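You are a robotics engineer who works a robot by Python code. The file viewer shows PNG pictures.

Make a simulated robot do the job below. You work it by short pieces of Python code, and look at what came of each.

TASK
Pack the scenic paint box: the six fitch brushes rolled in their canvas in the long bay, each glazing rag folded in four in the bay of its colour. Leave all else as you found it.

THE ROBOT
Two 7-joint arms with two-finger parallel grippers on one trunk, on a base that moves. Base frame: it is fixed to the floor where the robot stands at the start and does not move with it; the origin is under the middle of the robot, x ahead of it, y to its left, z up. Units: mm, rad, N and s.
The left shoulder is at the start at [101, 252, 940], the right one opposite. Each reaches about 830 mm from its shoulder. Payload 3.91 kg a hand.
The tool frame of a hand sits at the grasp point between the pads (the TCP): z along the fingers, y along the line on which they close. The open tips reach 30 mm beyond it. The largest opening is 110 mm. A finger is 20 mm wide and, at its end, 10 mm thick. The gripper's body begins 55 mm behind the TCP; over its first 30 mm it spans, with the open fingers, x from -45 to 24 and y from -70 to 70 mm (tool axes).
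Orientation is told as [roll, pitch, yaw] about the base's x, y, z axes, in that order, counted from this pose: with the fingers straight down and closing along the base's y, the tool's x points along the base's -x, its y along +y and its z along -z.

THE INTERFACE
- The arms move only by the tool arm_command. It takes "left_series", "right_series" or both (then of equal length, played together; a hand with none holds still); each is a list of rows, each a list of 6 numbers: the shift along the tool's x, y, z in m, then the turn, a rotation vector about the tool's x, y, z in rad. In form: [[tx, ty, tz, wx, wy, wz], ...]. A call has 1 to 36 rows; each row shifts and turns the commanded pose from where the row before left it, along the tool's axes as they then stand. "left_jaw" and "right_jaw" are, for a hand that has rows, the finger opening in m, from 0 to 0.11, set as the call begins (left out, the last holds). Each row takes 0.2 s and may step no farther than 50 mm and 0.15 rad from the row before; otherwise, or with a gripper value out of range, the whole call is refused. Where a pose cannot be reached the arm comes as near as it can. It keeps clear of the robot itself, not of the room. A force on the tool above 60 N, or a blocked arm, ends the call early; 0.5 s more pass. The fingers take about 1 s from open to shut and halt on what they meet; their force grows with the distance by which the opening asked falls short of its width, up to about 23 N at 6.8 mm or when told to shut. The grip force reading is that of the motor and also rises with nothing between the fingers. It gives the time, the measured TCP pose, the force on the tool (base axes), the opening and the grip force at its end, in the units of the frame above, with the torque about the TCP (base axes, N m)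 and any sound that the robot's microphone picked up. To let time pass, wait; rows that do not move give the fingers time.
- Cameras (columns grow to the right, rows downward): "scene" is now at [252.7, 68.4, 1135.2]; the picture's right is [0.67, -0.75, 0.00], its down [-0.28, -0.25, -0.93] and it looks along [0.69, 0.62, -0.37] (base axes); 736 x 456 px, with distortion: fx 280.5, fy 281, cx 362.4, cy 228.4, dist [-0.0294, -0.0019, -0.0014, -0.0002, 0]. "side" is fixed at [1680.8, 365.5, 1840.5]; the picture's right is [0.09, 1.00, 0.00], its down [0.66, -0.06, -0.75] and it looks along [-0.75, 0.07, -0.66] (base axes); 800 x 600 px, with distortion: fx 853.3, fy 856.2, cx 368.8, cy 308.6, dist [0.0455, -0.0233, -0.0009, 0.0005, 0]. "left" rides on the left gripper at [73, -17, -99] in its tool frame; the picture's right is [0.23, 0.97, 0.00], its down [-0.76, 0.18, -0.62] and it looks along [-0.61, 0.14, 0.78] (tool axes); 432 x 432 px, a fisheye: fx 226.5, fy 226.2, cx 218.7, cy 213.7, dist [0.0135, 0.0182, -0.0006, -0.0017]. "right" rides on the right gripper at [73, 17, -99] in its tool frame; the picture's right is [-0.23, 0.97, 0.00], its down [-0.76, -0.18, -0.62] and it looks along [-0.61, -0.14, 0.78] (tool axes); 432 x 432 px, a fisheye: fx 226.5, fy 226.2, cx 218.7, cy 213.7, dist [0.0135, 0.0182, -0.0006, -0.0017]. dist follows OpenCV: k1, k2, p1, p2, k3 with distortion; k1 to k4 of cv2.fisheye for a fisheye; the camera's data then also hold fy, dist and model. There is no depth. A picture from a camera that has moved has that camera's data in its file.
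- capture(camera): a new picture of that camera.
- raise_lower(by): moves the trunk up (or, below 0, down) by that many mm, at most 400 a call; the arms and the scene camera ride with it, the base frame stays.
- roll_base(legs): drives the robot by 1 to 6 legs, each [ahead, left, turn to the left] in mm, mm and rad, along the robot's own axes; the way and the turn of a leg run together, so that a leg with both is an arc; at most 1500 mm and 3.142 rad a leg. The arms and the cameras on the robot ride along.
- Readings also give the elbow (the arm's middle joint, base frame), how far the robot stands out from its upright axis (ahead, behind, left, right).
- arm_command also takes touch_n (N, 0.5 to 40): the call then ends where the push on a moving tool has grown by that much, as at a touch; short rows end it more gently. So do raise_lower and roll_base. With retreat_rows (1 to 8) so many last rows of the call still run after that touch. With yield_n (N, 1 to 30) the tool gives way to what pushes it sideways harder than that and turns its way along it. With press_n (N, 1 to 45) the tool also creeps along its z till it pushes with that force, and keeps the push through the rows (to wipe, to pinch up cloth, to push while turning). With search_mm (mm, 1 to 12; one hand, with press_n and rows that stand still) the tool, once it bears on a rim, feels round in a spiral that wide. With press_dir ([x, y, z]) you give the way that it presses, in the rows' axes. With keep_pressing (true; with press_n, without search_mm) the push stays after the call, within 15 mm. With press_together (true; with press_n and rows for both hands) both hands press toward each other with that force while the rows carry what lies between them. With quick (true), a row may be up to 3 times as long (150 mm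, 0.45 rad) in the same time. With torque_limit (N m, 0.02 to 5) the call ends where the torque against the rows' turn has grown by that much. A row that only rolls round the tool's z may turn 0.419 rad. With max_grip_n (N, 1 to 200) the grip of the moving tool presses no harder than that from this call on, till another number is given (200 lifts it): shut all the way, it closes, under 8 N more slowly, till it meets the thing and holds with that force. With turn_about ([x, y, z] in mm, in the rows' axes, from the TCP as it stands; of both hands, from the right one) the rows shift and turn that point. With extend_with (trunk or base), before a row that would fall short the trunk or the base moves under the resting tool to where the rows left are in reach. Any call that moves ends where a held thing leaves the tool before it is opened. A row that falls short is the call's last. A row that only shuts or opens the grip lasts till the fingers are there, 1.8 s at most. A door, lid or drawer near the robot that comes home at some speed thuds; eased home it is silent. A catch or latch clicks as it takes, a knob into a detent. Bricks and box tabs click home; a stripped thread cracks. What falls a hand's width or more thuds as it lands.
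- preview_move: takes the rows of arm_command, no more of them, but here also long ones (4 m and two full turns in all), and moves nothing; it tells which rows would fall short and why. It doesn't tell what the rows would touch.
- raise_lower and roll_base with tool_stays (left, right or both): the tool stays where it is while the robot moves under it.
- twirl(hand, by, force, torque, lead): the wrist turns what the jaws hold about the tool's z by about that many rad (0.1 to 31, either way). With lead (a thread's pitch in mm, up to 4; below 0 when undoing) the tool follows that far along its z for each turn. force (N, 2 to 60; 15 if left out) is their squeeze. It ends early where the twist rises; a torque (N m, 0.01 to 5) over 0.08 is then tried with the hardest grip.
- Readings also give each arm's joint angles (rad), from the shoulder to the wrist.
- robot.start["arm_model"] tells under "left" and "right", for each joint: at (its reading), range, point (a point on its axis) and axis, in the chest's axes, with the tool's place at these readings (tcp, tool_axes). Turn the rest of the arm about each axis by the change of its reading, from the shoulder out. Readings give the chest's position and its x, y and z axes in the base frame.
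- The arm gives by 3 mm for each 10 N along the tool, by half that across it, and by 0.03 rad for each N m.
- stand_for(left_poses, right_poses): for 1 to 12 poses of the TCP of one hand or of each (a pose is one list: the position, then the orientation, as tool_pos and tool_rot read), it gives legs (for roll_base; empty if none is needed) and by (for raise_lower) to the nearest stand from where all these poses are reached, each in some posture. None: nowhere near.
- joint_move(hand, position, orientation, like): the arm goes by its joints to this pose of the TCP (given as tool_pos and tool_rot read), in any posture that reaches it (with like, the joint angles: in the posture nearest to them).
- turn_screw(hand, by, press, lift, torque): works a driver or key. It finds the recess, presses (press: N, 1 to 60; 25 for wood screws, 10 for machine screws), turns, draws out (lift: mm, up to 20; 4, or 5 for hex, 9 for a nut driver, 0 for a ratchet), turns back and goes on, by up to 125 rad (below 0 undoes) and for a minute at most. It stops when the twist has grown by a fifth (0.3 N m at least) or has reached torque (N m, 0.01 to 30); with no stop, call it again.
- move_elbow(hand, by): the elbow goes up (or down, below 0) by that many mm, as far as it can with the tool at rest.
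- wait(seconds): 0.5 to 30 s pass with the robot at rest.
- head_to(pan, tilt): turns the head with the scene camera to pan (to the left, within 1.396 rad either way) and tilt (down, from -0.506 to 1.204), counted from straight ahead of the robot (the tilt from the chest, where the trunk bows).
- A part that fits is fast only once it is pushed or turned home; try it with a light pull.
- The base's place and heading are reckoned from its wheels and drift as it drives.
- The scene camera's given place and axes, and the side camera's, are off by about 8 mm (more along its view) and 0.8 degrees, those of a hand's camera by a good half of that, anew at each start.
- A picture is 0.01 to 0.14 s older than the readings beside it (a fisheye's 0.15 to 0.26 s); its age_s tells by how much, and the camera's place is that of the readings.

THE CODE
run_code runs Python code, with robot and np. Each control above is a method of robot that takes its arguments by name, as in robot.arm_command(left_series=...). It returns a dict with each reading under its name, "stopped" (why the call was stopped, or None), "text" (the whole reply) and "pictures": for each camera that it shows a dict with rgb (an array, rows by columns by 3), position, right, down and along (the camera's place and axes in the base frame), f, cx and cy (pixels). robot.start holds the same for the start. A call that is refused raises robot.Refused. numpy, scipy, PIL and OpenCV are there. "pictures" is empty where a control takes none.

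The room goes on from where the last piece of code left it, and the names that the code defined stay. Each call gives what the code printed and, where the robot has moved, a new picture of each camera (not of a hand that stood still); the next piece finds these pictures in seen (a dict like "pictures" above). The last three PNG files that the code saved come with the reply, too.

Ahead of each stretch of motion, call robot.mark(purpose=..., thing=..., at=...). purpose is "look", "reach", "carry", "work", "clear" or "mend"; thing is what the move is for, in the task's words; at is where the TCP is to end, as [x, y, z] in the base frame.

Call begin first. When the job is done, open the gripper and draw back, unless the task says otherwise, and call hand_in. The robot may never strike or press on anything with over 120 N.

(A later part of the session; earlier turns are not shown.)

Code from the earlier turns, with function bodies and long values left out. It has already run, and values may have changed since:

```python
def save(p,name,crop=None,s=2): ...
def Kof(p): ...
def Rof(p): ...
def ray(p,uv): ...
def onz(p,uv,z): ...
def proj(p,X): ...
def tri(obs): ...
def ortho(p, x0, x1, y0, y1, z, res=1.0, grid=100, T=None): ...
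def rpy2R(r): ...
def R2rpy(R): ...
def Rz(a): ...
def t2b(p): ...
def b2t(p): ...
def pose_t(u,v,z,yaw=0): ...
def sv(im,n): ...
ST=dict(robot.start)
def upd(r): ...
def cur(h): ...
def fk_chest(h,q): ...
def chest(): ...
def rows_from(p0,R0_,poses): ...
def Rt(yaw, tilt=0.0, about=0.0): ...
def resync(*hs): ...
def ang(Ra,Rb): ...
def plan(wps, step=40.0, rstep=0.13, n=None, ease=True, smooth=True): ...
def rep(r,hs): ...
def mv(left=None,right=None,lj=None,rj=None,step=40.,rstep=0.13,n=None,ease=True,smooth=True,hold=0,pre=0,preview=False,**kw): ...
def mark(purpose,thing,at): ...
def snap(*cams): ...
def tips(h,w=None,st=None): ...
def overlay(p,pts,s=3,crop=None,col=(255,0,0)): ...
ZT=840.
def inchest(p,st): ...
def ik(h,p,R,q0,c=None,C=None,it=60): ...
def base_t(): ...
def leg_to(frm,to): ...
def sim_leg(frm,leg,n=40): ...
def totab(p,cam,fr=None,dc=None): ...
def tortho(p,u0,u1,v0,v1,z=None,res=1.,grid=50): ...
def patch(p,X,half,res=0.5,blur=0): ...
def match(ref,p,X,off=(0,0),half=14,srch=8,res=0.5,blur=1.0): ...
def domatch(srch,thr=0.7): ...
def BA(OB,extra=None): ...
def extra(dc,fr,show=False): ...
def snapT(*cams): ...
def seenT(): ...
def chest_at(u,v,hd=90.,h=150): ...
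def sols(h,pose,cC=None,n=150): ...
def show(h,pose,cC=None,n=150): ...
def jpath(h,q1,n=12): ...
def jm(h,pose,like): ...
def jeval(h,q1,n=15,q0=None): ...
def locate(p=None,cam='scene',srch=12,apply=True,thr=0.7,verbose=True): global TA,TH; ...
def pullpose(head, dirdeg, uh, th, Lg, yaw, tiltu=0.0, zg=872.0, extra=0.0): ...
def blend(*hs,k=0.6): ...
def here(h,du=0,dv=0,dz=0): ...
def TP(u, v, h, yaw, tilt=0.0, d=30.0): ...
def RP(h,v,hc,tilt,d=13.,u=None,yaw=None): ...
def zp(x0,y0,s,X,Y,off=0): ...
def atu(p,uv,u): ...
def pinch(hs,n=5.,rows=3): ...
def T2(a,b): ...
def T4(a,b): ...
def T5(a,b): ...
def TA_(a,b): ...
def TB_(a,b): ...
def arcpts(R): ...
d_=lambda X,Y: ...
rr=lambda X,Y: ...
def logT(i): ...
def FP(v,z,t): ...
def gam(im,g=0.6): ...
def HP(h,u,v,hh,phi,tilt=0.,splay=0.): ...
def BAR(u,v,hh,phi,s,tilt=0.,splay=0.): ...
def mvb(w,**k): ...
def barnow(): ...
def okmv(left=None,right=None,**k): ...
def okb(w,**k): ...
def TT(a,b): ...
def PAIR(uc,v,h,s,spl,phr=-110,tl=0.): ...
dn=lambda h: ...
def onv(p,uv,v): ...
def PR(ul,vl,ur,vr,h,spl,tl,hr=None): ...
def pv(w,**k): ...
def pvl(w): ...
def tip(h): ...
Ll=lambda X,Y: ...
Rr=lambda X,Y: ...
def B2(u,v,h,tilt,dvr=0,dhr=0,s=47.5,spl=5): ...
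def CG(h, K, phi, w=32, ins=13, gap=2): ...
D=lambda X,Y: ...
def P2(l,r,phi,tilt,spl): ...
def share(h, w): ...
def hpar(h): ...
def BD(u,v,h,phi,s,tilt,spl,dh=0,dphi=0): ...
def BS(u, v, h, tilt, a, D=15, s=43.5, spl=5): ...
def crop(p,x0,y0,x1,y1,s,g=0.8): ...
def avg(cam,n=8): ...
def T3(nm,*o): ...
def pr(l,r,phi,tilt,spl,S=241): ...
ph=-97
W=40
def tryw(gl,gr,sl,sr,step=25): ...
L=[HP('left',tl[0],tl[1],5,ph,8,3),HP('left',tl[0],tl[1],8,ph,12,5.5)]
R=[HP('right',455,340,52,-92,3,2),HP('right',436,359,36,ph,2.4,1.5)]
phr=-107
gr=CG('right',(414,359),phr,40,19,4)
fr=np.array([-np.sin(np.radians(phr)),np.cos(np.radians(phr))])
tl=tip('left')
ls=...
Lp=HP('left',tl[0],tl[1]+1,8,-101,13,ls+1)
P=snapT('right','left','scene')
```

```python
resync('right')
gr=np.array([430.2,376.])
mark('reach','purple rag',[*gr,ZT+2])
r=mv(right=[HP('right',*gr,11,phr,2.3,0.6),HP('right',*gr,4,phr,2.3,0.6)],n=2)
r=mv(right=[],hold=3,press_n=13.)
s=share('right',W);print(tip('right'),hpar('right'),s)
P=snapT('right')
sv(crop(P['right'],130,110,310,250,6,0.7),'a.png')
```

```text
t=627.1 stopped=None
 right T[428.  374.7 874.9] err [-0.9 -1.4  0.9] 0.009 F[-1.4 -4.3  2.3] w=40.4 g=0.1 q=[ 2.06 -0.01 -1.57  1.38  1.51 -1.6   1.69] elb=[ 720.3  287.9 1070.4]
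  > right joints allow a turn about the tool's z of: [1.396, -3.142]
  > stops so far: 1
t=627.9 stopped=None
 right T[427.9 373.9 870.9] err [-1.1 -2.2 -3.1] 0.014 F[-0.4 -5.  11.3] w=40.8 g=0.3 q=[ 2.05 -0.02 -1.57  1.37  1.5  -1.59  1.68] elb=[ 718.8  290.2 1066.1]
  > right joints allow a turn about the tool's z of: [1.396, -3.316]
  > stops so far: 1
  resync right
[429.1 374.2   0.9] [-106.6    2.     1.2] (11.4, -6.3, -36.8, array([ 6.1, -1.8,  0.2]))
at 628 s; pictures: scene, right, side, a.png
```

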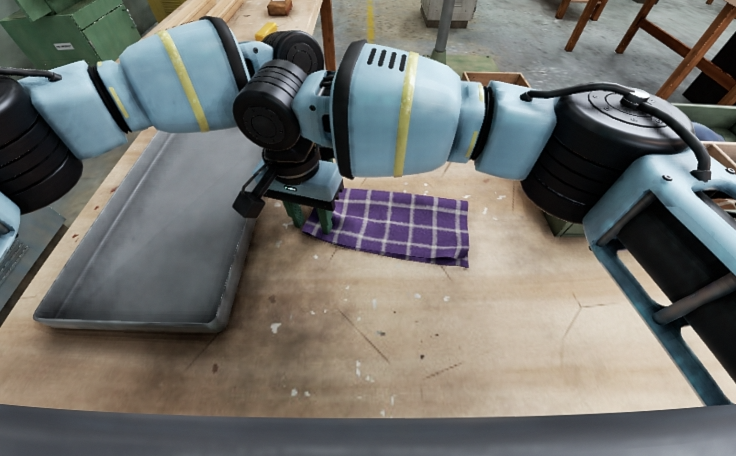

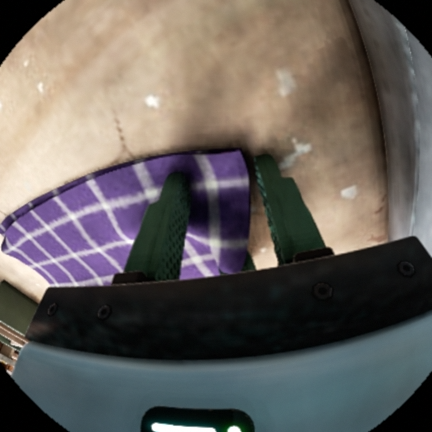

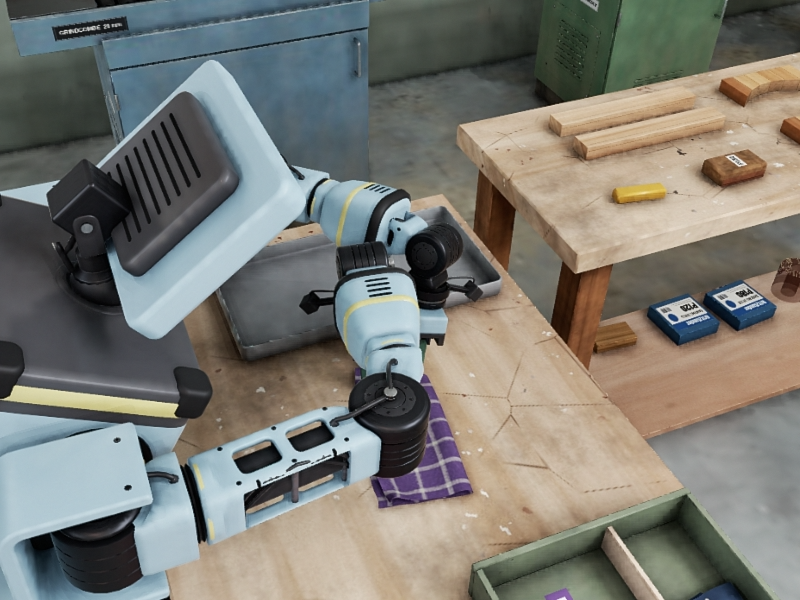

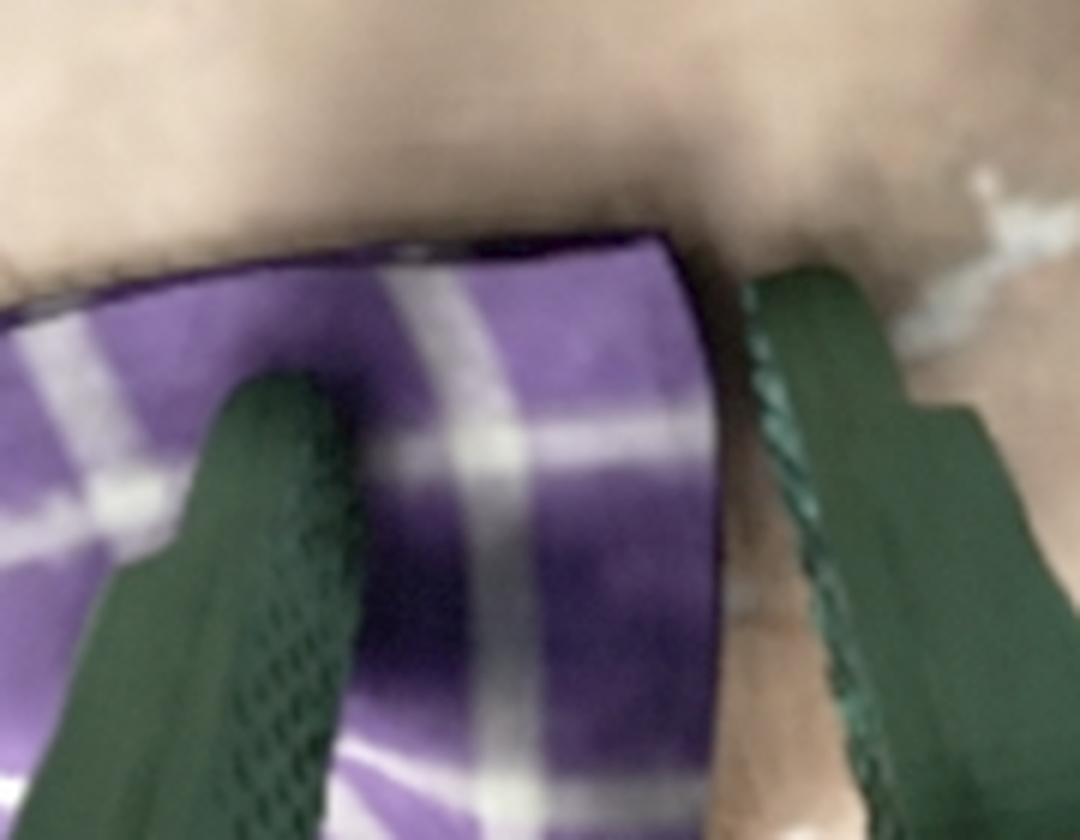

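```python
print(np.round(ST['left_contact_force'],1),np.round(ST['left_torque'],2),np.round(ST['right_contact_force'],1),np.round(ST['right_torque'],2))
for h in('left','right'):
    p,R=cur(h);F=np.array(ST[h+'_contact_force']);T=np.array(ST[h+'_torque'])*1000
    print(h,np.round(R.T@F,1),np.round(R.T@T),tip(h),hpar(h))
```

```text
[-1.   4.1 -1.5] [-0.2 -0.  -0.1] [ 1.1 -4.9 11.3] [ 0.3 -0.1  0. ]
left [ 4.4 -0.8  0.6] [   3. -197.    5.] [457.  443.4   5.6] [259.1  13.   10.2]
right [  4.7  -1.4 -11.4] [ 114. -278.    7.] [429.1 374.2   0.9] [-106.6    2.     1.2]
at 628 s; pictures: none, as the robot has not moved
```

```python
resync('left');t=tip('left')
r=mv(left=[HP('left',t[0]+0.5,t[1]+1.5,t[2]+1,-103,12,14)],n=1)
print(np.round(ST['left_contact_force'],1),np.round(ST['right_contact_force'],1))
s=share('right',W);print(tip('right'),hpar('right'),s)
if abs(ST['left_contact_force'][1])<2.5 and -20<s[1]<18:
    resync('right');t=tip('right');a=hpar('right')
    r=mv(right=[HP('right',*(t[:2]+10*fr),t[2],a[0],a[1]+1.5,a[2])],n=1,hold=3,press_n=13.,rj=0)
    print(tip('right'),hpar('right'),np.round(ST['left_contact_force'],1))
P=snapT('right','scene')
sv(crop(P['right'],130,110,310,250,6,0.7),'a.png')
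```

```text
t=629.1 stopped=None
 left T[452.2 454.2 875.3] err [-1.1  0.9  0.2] 0.002 F[-0.9 -0.  -0.2] w=3.8 g=22.8 q=[ 2.1   0.21 -1.66  1.09  1.92 -1.56 -2.53] elb=[ 210.1  287.  1078.6]
  > left joints allow a turn about the tool's z of: [0.349, -2.618]
  > stops so far: 1
[-0.9 -0.3 -0.2] [-2.1 -0.4 10.1]
[429.4 374.2   0.7] [-107.     2.2    0.5] (10.2, -22.7, 7.3, array([21.7, -6.6,  0.9]))
at 629 s; pictures: scene, left, side, a.png
```

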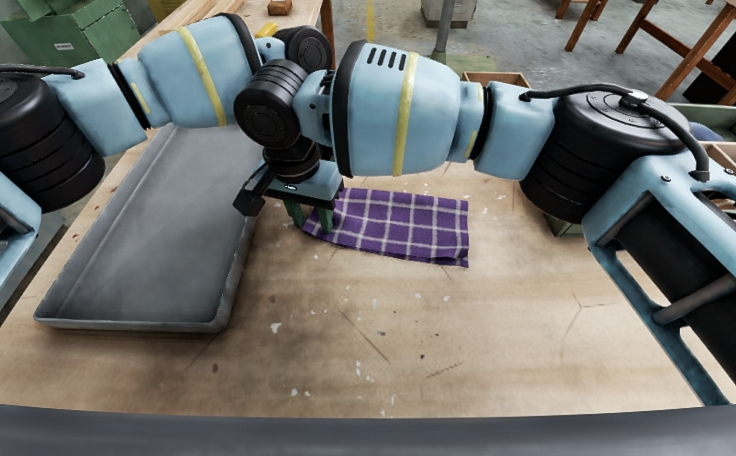

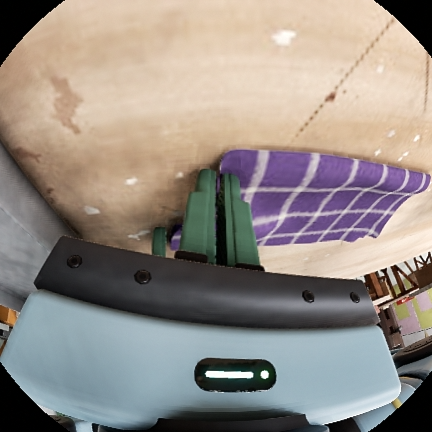

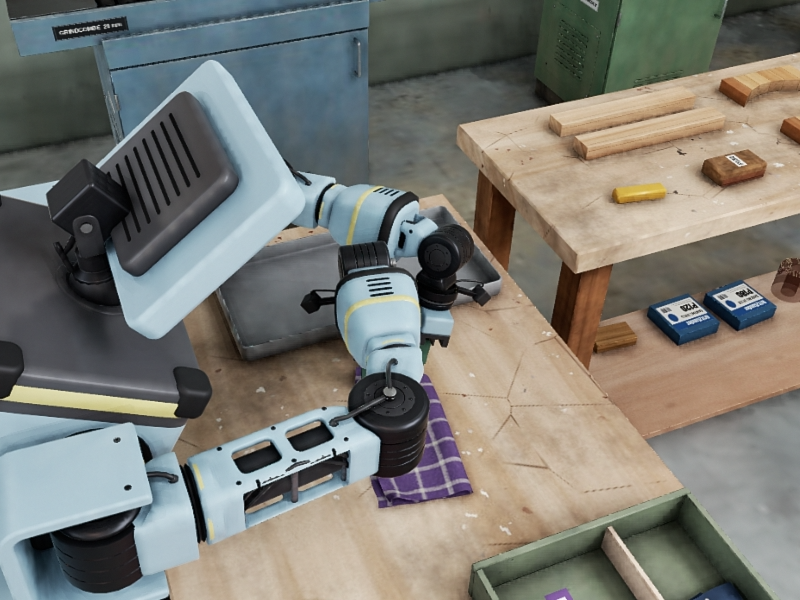

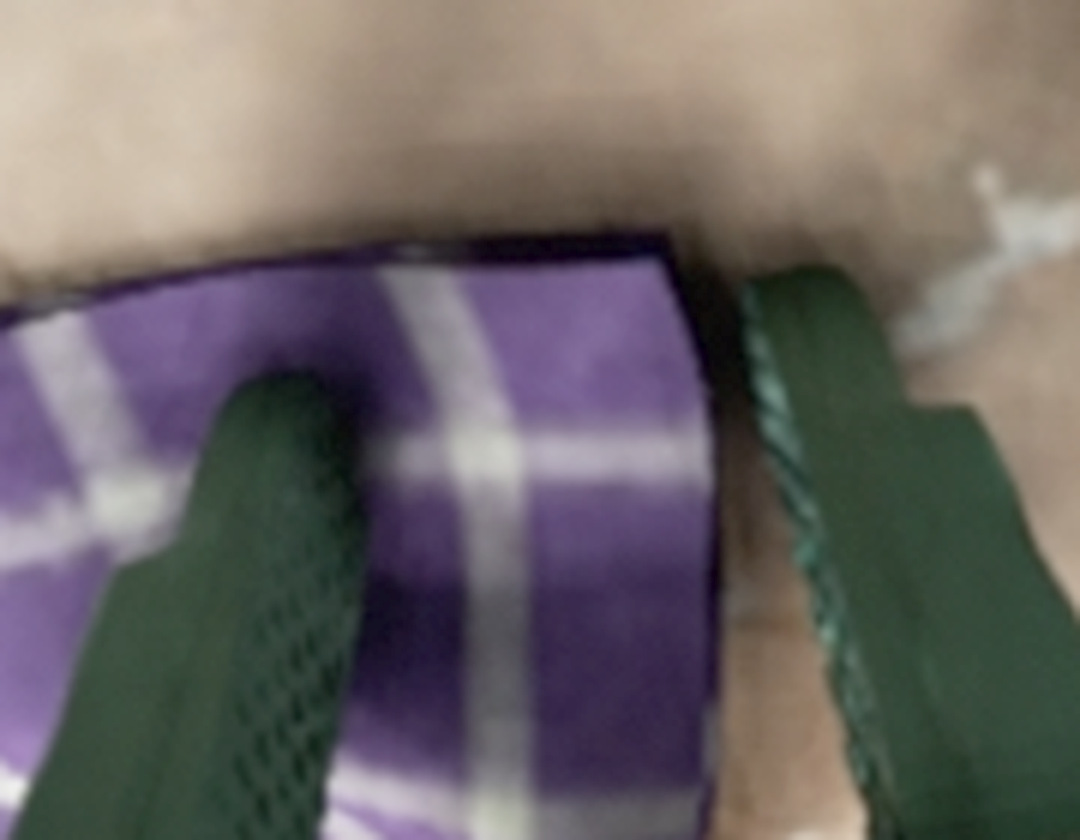

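```python
resync('right');t=tip('right');a=hpar('right')
r=mv(right=[HP('right',*t,a[0],a[1]+0.9,a[2])],n=1,hold=1,press_n=14.)
s=share('right',W);print(tip('right'),hpar('right'),s)
if -19<s[1]<22:
    t=tip('right');a=hpar('right')
    r=mv(right=[HP('right',*(t[:2]+10*fr),t[2],a[0],a[1]+1.3,a[2])],n=1,hold=3,press_n=13.,rj=0)
    print(tip('right'),hpar('right'),np.round(ST['left_contact_force'],1))
P=snapT('right','scene')
sv(crop(P['right'],130,110,310,250,6,0.7),'a.png')
```

```text
t=629.7 stopped=None
 right T[428.2 374.2 870.7] err [ 0.4 -0.2  0. ] 0.008 F[-1.2 -0.6 15. ] w=40.2 g=0.1 q=[ 2.05 -0.02 -1.57  1.36  1.51 -1.61  1.68] elb=[ 715.2  288.5 1065.3]
  > right joints allow a turn about the tool's z of: [1.396, -4.538]
  > stops so far: 1
  resync right
[429.6 374.1   0.7] [-106.9    2.7    0.6] (15.0, 1.5, 3.8, array([-1.4,  0.4, -0.1]))
t=630.7 stopped=None
 right T[436.7 372.2 872.2] err [-0.4  0.7  1.5] 0.002 F[-0.8 -0.7 13.2] w=4.6 g=22.8 q=[ 2.06 -0.01 -1.58  1.38  1.52 -1.62  1.68] elb=[ 717.5  289.8 1068.4]
  > right joints allow a turn about the tool's z of: [1.396, -4.538]
  > stops so far: 1
  resync right
[438.7 371.9   2.3] [-107.     4.     0.6] [ 0.4 -0.8  0.6]
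at 631 s; pictures: scene, right, side, a.png
```

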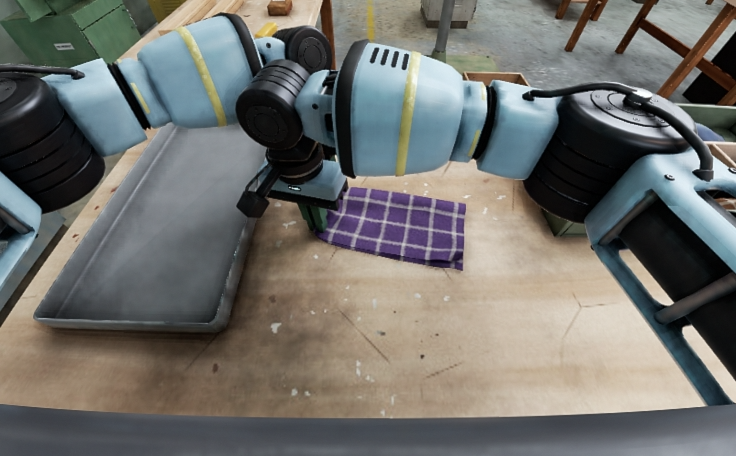

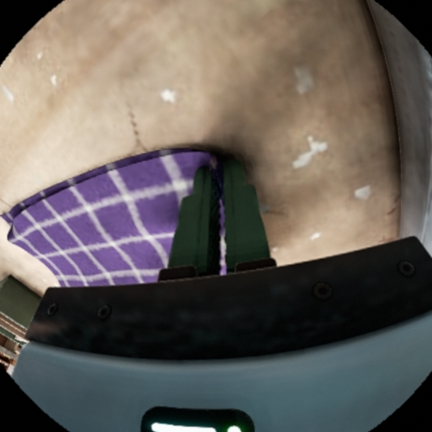

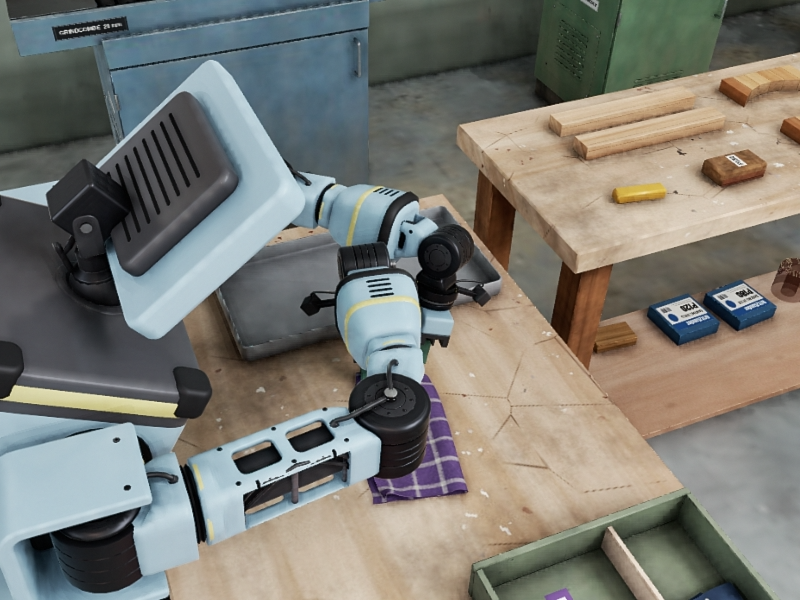

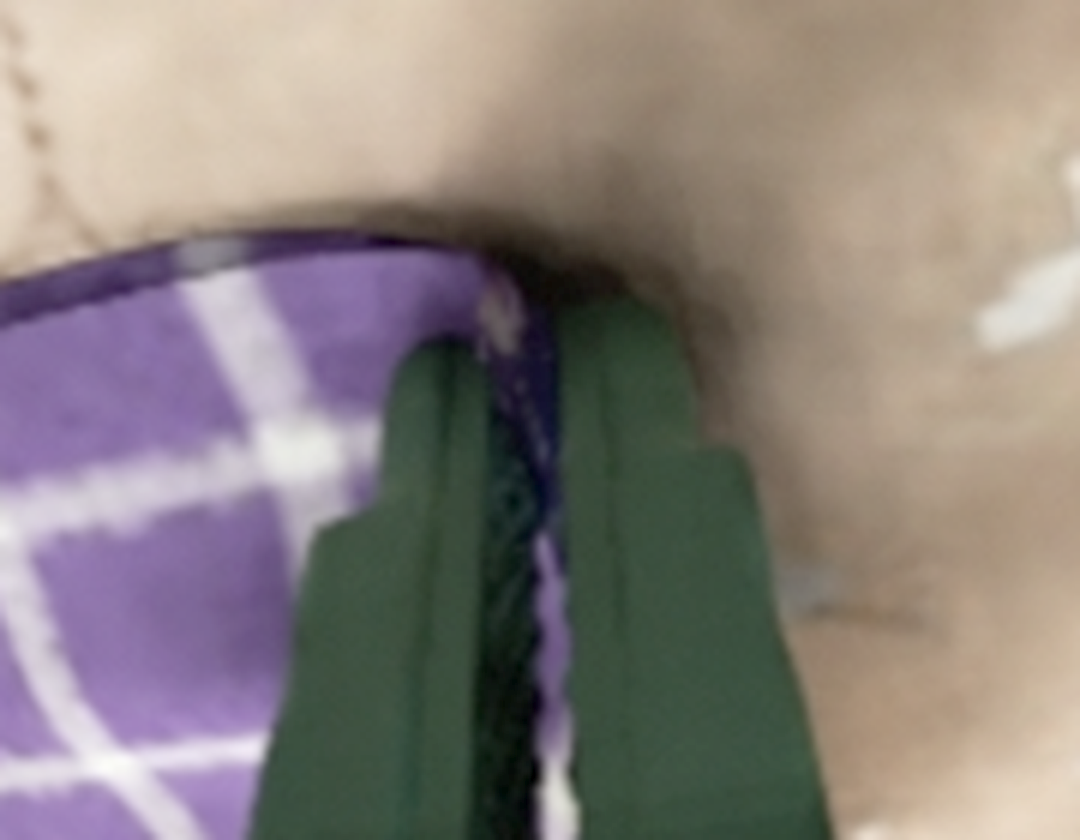

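```python
def BE(u,v,h,phi,s,tilt,sl,sr):
    c,sn=np.cos(np.radians(phi)),np.sin(np.radians(phi))
    return HP('left',u-s*c,v-s*sn,h,phi,tilt,sl),HP('right',u+s*c,v+s*sn,h,phi,tilt,sr)
resync()
w1=[BE(452,407,36,-103,40,8,12,4),BE(466,404,78,-99,42,9,8,6),BE(487,400,122,-91,43.5,9,6.5,6.5)]
w2=[BE(515,396,185,-71,43.5,9,6,6),BE(530,392,245,-44,43.5,9,6,6),BE(532,389,292,-17,43.5,9,6,6),BE(530,386,322,0,43.5,10,6,6)]
print(pvl(w1+w2))
mark('carry','purple rag',[530,386,ZT+322])
r=okb(w1+w2,step=28,rstep=0.1)
P=snapT('right','left','scene','side')
print(tip('left'),tip('right'))
sv(np.hstack([crop(P[c],100,20,340,280,3,0.8) for c in('left','right')]),'a.png')
sv(crop(P['scene'],260,0,520,240,4.4,0.6),'b.png')
```

```text
left hand would fall short: row 1 (row 1: the arm would meet the other arm; short by 17.0 mm and 0.035 rad; another posture of the arm reaches the last pose; with extend_with the robot looks for a place from which the rows are in reach)
22 rows: left hand would fall short: row 2 (row 2: the arm would meet the other arm; short by 22.0 mm and 0.052 rad; another posture of the arm reaches the last pose; with extend_with the robot looks for a place from which the rows are in reach)
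NOT RUN
[456.4 445.6   6.9] [438.7 371.9   2.3]
at 631 s; pictures: scene, side, a.png, b.png
```

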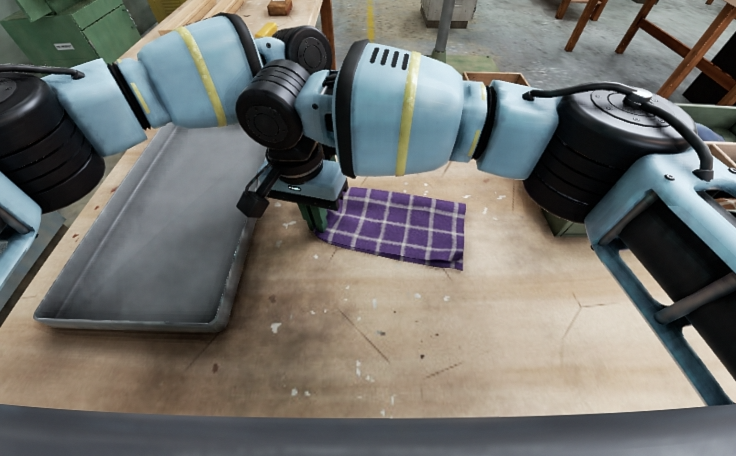

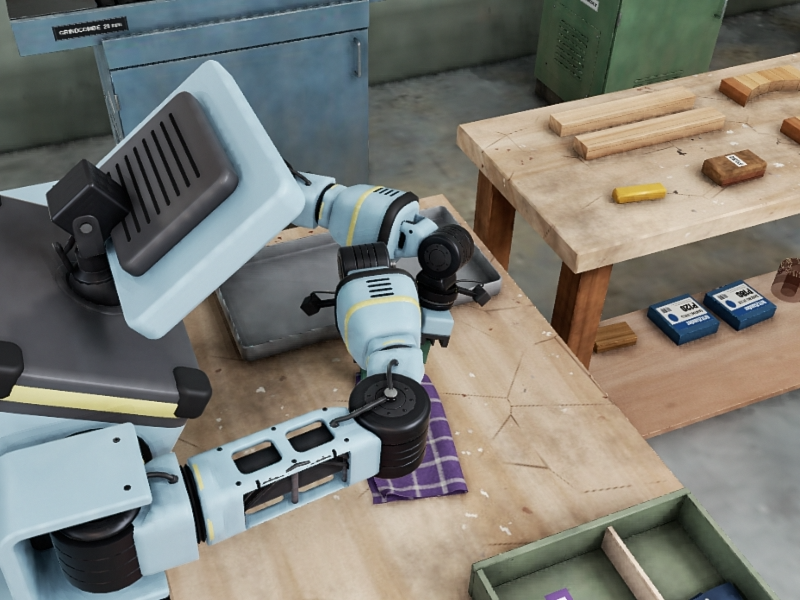

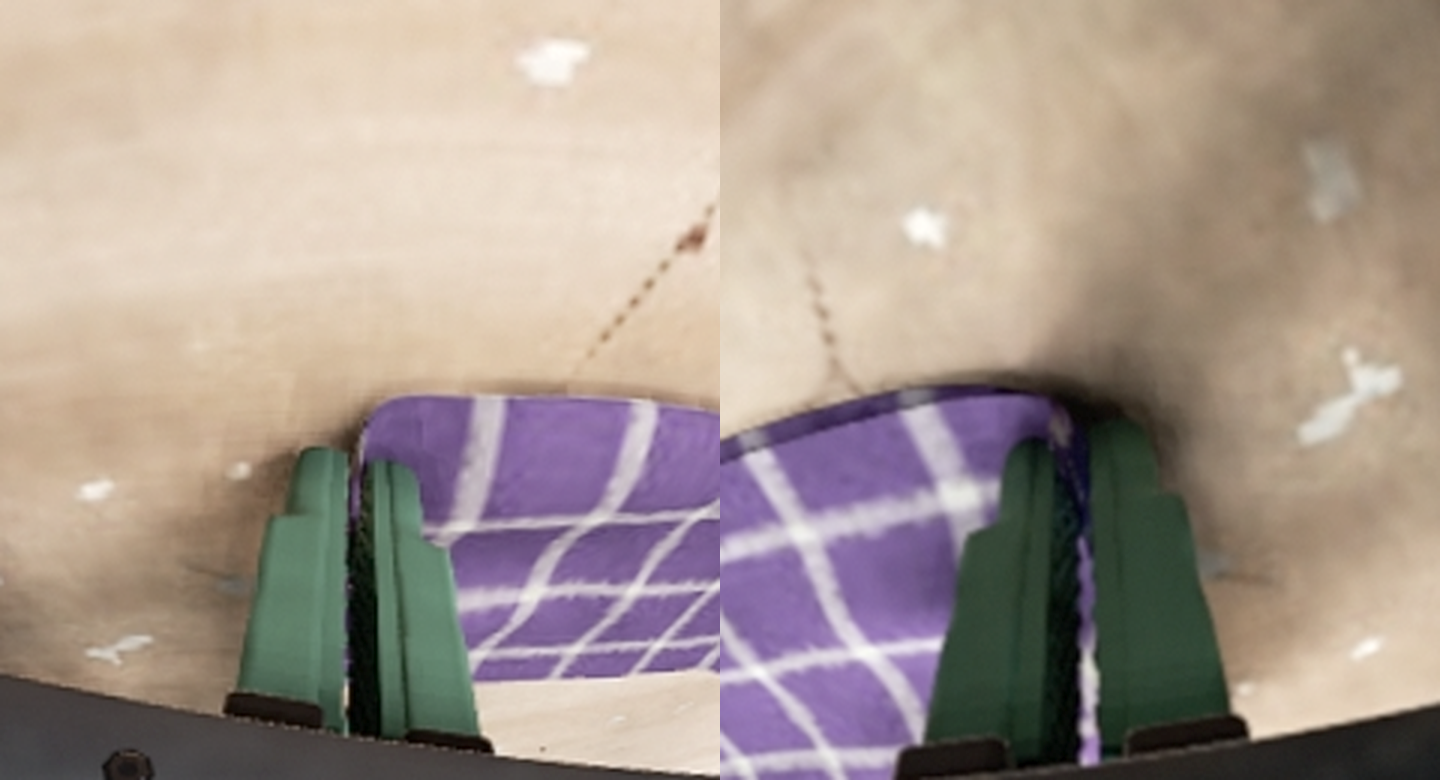

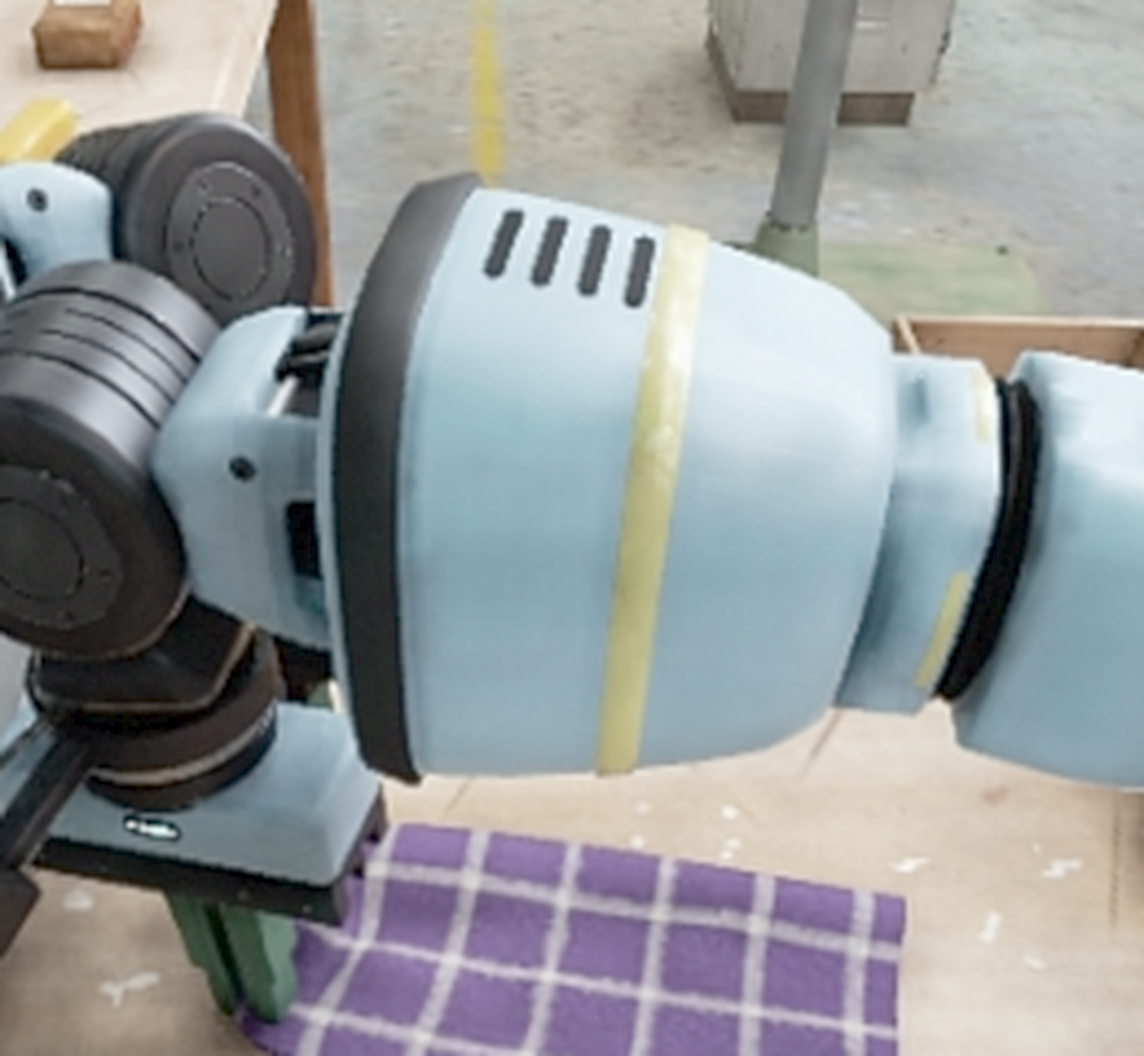

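```python
w1=[(HP('left',458,447,30,-103,12,14),HP('right',438,366,30,-104,5,5)),
    (HP('left',472,447,74,-99,11,11),HP('right',457,362,74,-99,7,7)),
    BE(485,400,122,-90,43.5,9,8,7)]
w2=[BE(513,396,185,-70,43.5,9,6.5,6.5),BE(530,392,245,-44,43.5,9,6,6),BE(532,389,292,-17,43.5,9,6,6),BE(530,386,322,0,43.5,10,6,6)]
print(pvl(w1+w2))
mark('carry','purple rag',[530,386,ZT+322])
r=okb(w1+w2,step=28,rstep=0.1)
P=snapT('right','left','scene','side')
print(tip('left'),tip('right'))
sv(np.hstack([crop(P[c],100,20,340,280,3,0.8) for c in('left','right')]),'a.png')
sv(crop(P['scene'],260,0,520,240,4.4,0.6),'b.png')
```

```text
every row is in reach
22 rows: every row is in reach
t=635.6 stopped=None
 left T[ 482.7  379.1 1191.1] err [-0.7 -1.8 -0.3] 0.006 F[ 1.4 -0.   0.2] w=3.7 g=23.2 q=[ 2.75  0.25 -1.57  1.38  2.04 -1.66 -0.39] elb=[ 195.8  220.3 1283.2]
 right T[ 575.3  381.4 1187.1] err [-1.4  0.6 -4.3] 0.005 F[-0.9 -0.  -0.2] w=3.8 g=23.1 q=[ 2.59  0.38 -1.35  1.49  1.89 -1.82 -0.38] elb=[ 850.2  236.9 1240.6]
  > left joints allow a turn about the tool's z of: [2.618, -2.618]
  > right joints allow a turn about the tool's z of: [3.491, -2.618]
  > stops so far: 1
[485.9 384.4 321.7] [572.2 386.5 317.7]
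at 636 s; pictures: scene, right, left, side, a.png, b.png
```

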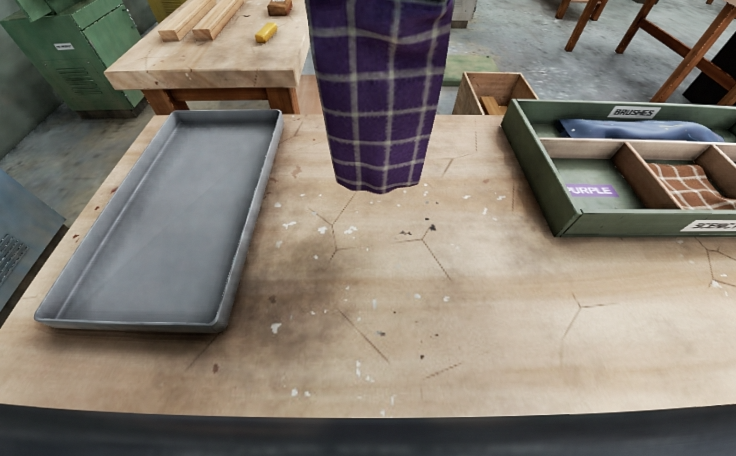

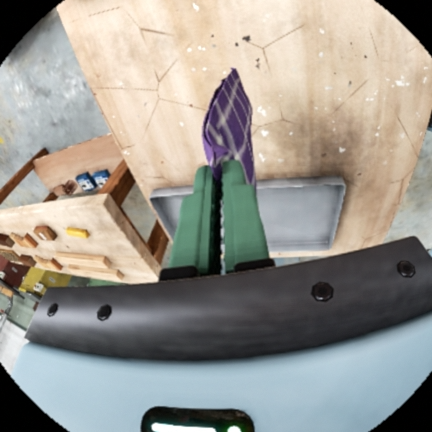

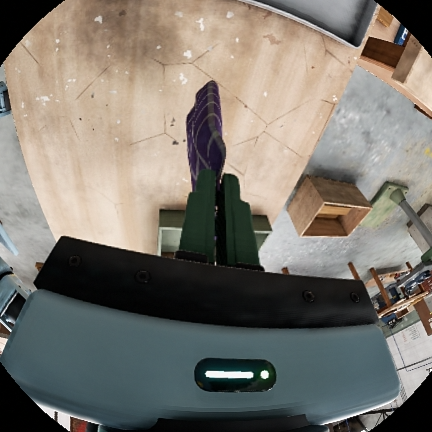

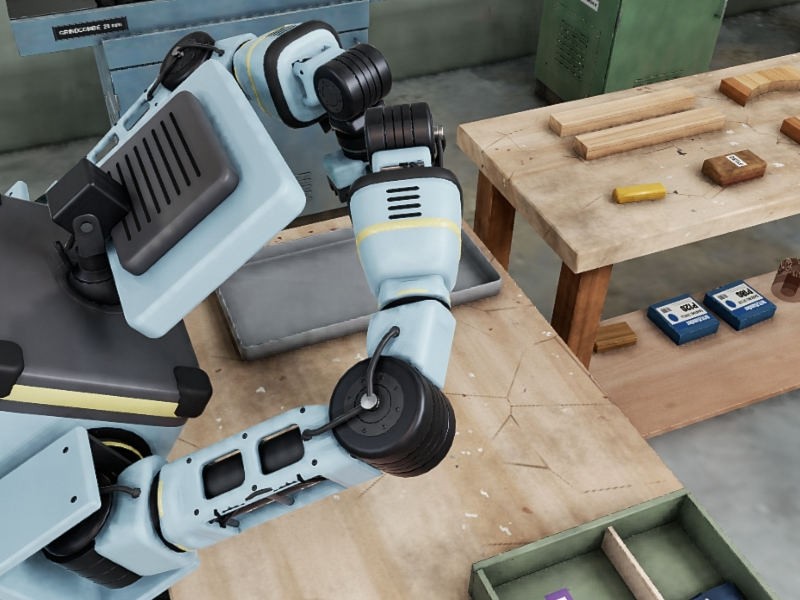

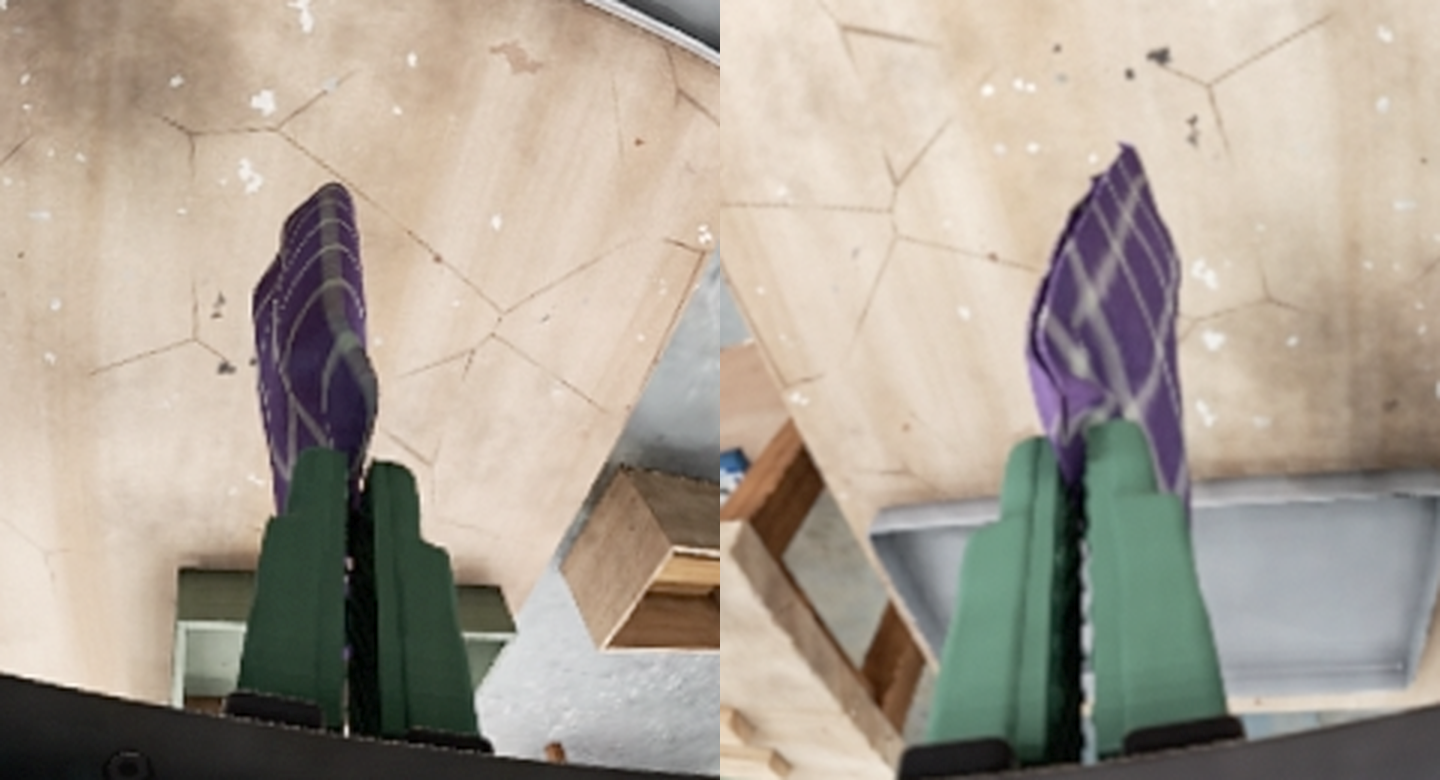

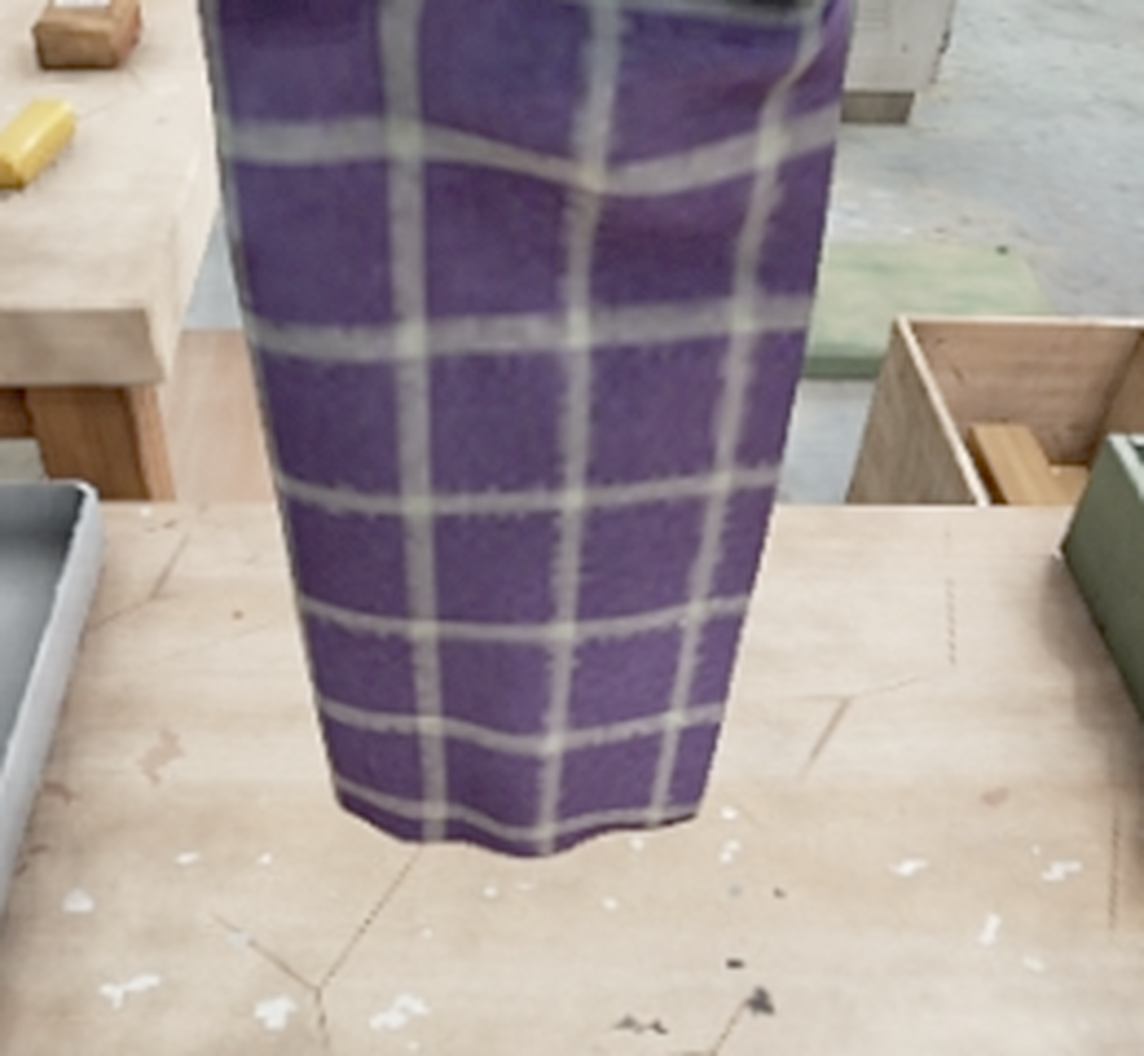

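```python
pl,el=tri([(P['scene'],(337.3,182.5)),(P['left'],(211.7,81.3))]);prr,er=tri([(P['scene'],(418.4,185.9)),(P['right'],(235.7,68.7))])
print(pl-[0,0,ZT],el,prr-[0,0,ZT],er)
for nm,(x,y) in dict(l1=(225,145),l2=(252,335),l3=(280,487),l4=(300,607),l5=(320,708),l6=(335,783),r1=(838,125),r2=(810,315),r3=(780,478),r4=(748,605),r5=(722,715),r6=(700,810)).items():
    print(nm,np.round(onv(P['scene'],(260+x/4.4,y/4.4),393)-[0,0,ZT]))
if min(pl[2],prr[2])-ZT>70:
    uc=935
    cu=(pl[0]+prr[0])/2;b=base_t()
    mark('carry','purple rag',[uc,324,ZT+320])
    r=upd(robot.roll_base(legs=[leg_to(b,[b[0]+uc-cu+3,b[1]-66,np.pi/2])]));print(r['stopped']);resync();locate()
    print(base_t(),tip('left'),tip('right'))
    P=snapT('right','left','scene','side')
    sv(tortho(P['scene'],770,1170,280,600,z=ZT+66,res=0.4,grid=50),'a.png')
```

```text
[474.  411.9  70.2] [0.3, 0.3] [595.3 392.4  83.8] [2.0, 2.0]
l1 [466. 393. 284.]
l2 [466. 393. 244.]
l3 [469. 393. 204.]
l4 [470. 393. 167.]
l5 [473. 393. 130.]
l6 [475. 393.  98.]
r1 [595. 393. 288.]
r2 [598. 393. 249.]
r3 [599. 393. 207.]
r4 [598. 393. 168.]
r5 [598. 393. 127.]
r6 [598. 393.  86.]
None
locate scene n 21 of 22 shift [-1.8  3.9] at [977.5 326.5] turn 0.12 rms 0.35
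 base [ 904.9 -180.2   90.3]
[ 904.9 -180.2    1.6] [887.2 320.7 320.8] [973.3 324.9 317.3]
at 641 s; pictures: scene, right, left, side, a.png
```

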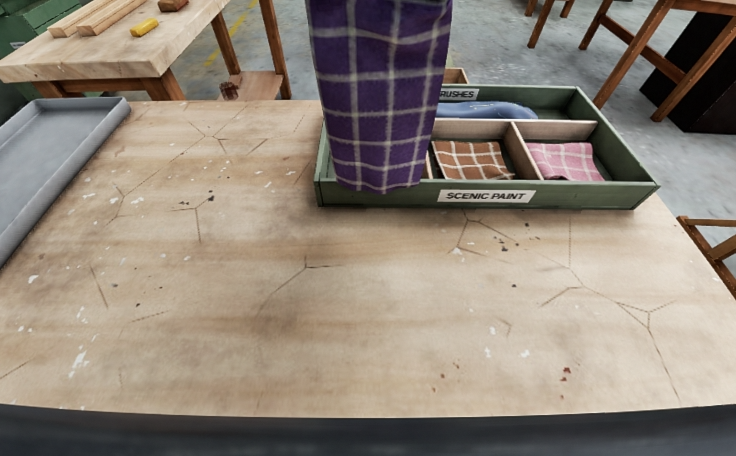

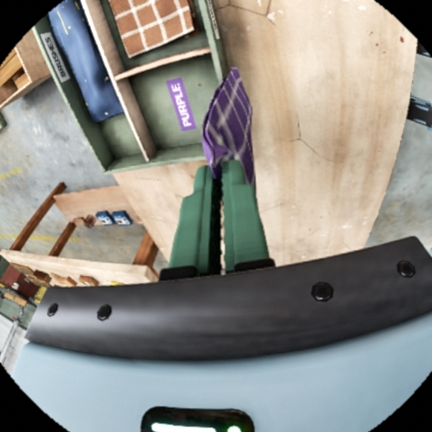

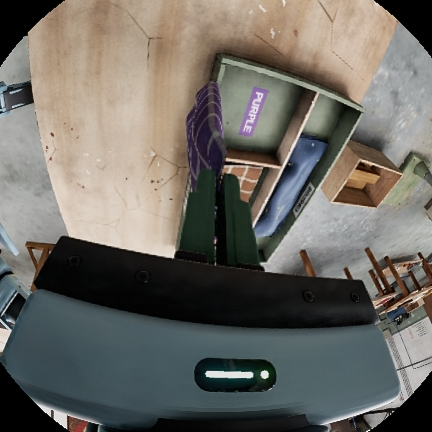

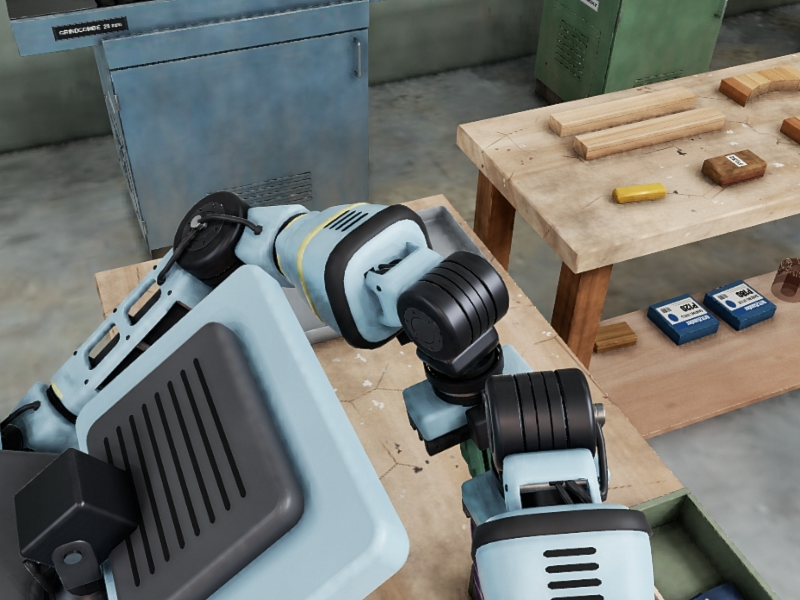

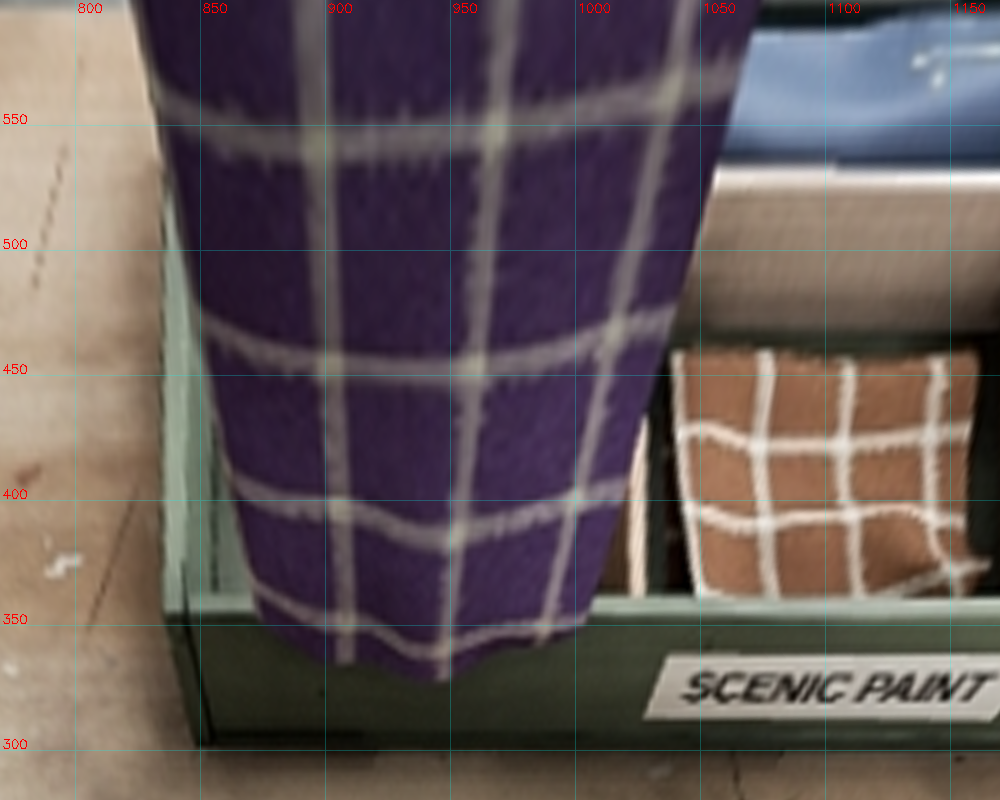

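```python
resync()
uc=931
def BP(u,v,h,t,a): return BS(u,v,h,t,a,D=6,s=43.2,spl=6)
wa=[BP(uc,315,301,12,0),BP(uc,320,278,14,0),BP(uc,360,272,18,0),BP(uc,392,254,23,-8),BP(uc,415,212,27,-12),BP(uc,452,171,30,-18),BP(uc,493,138,33,-25),BP(uc,522,126,35,-30),BP(uc,539,129,35,-30)]
print(pvl(wa))
mark('carry','purple rag',[uc,539,ZT+129])
r=okb(wa,step=20)
P=snapT('right','left','scene','side')
print(tip('left'),tip('right'))
sv(np.hstack([crop(P[c],0,0,432,432,1.6,0.8) for c in('left','right')]),'a.png')
sv(gam(np.hstack([tortho(P[c],825,1045,340,560,z=ZT+13,res=0.33,grid=20) for c in('left','right')]),0.8),'b.png')
```

```text
every row is in reach
18 rows: every row is in reach
t=645.2 stopped=None
 left T[885.9 523.2 995.7] err [ 1.2 -0.2 -0.3] 0.002 F[ 1.2  0.5 -1.3] w=3.7 g=23.5 q=[ 2.35  0.15 -1.78  1.16  1.38 -1.1  -0.51] elb=[ 626.9  214.5 1158.3]
 right T[978.4 518.4 990.6] err [ 1.1 -2.  -0.2] 0.005 F[-0.9 -0.6 -0.2] w=3.8 g=22.7 q=[ 2.24  0.34 -1.59  1.32  1.22 -1.2  -0.54] elb=[1236.6  215.1 1125.4]
  > left joints allow a turn about the tool's z of: [2.443, -2.443]
  > right joints allow a turn about the tool's z of: [4.363, -2.443]
  > stops so far: 1
[889.  540.3 131.2] [975.2 535.5 126.1]
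at 645 s; pictures: scene, right, left, side, a.png, b.png
```

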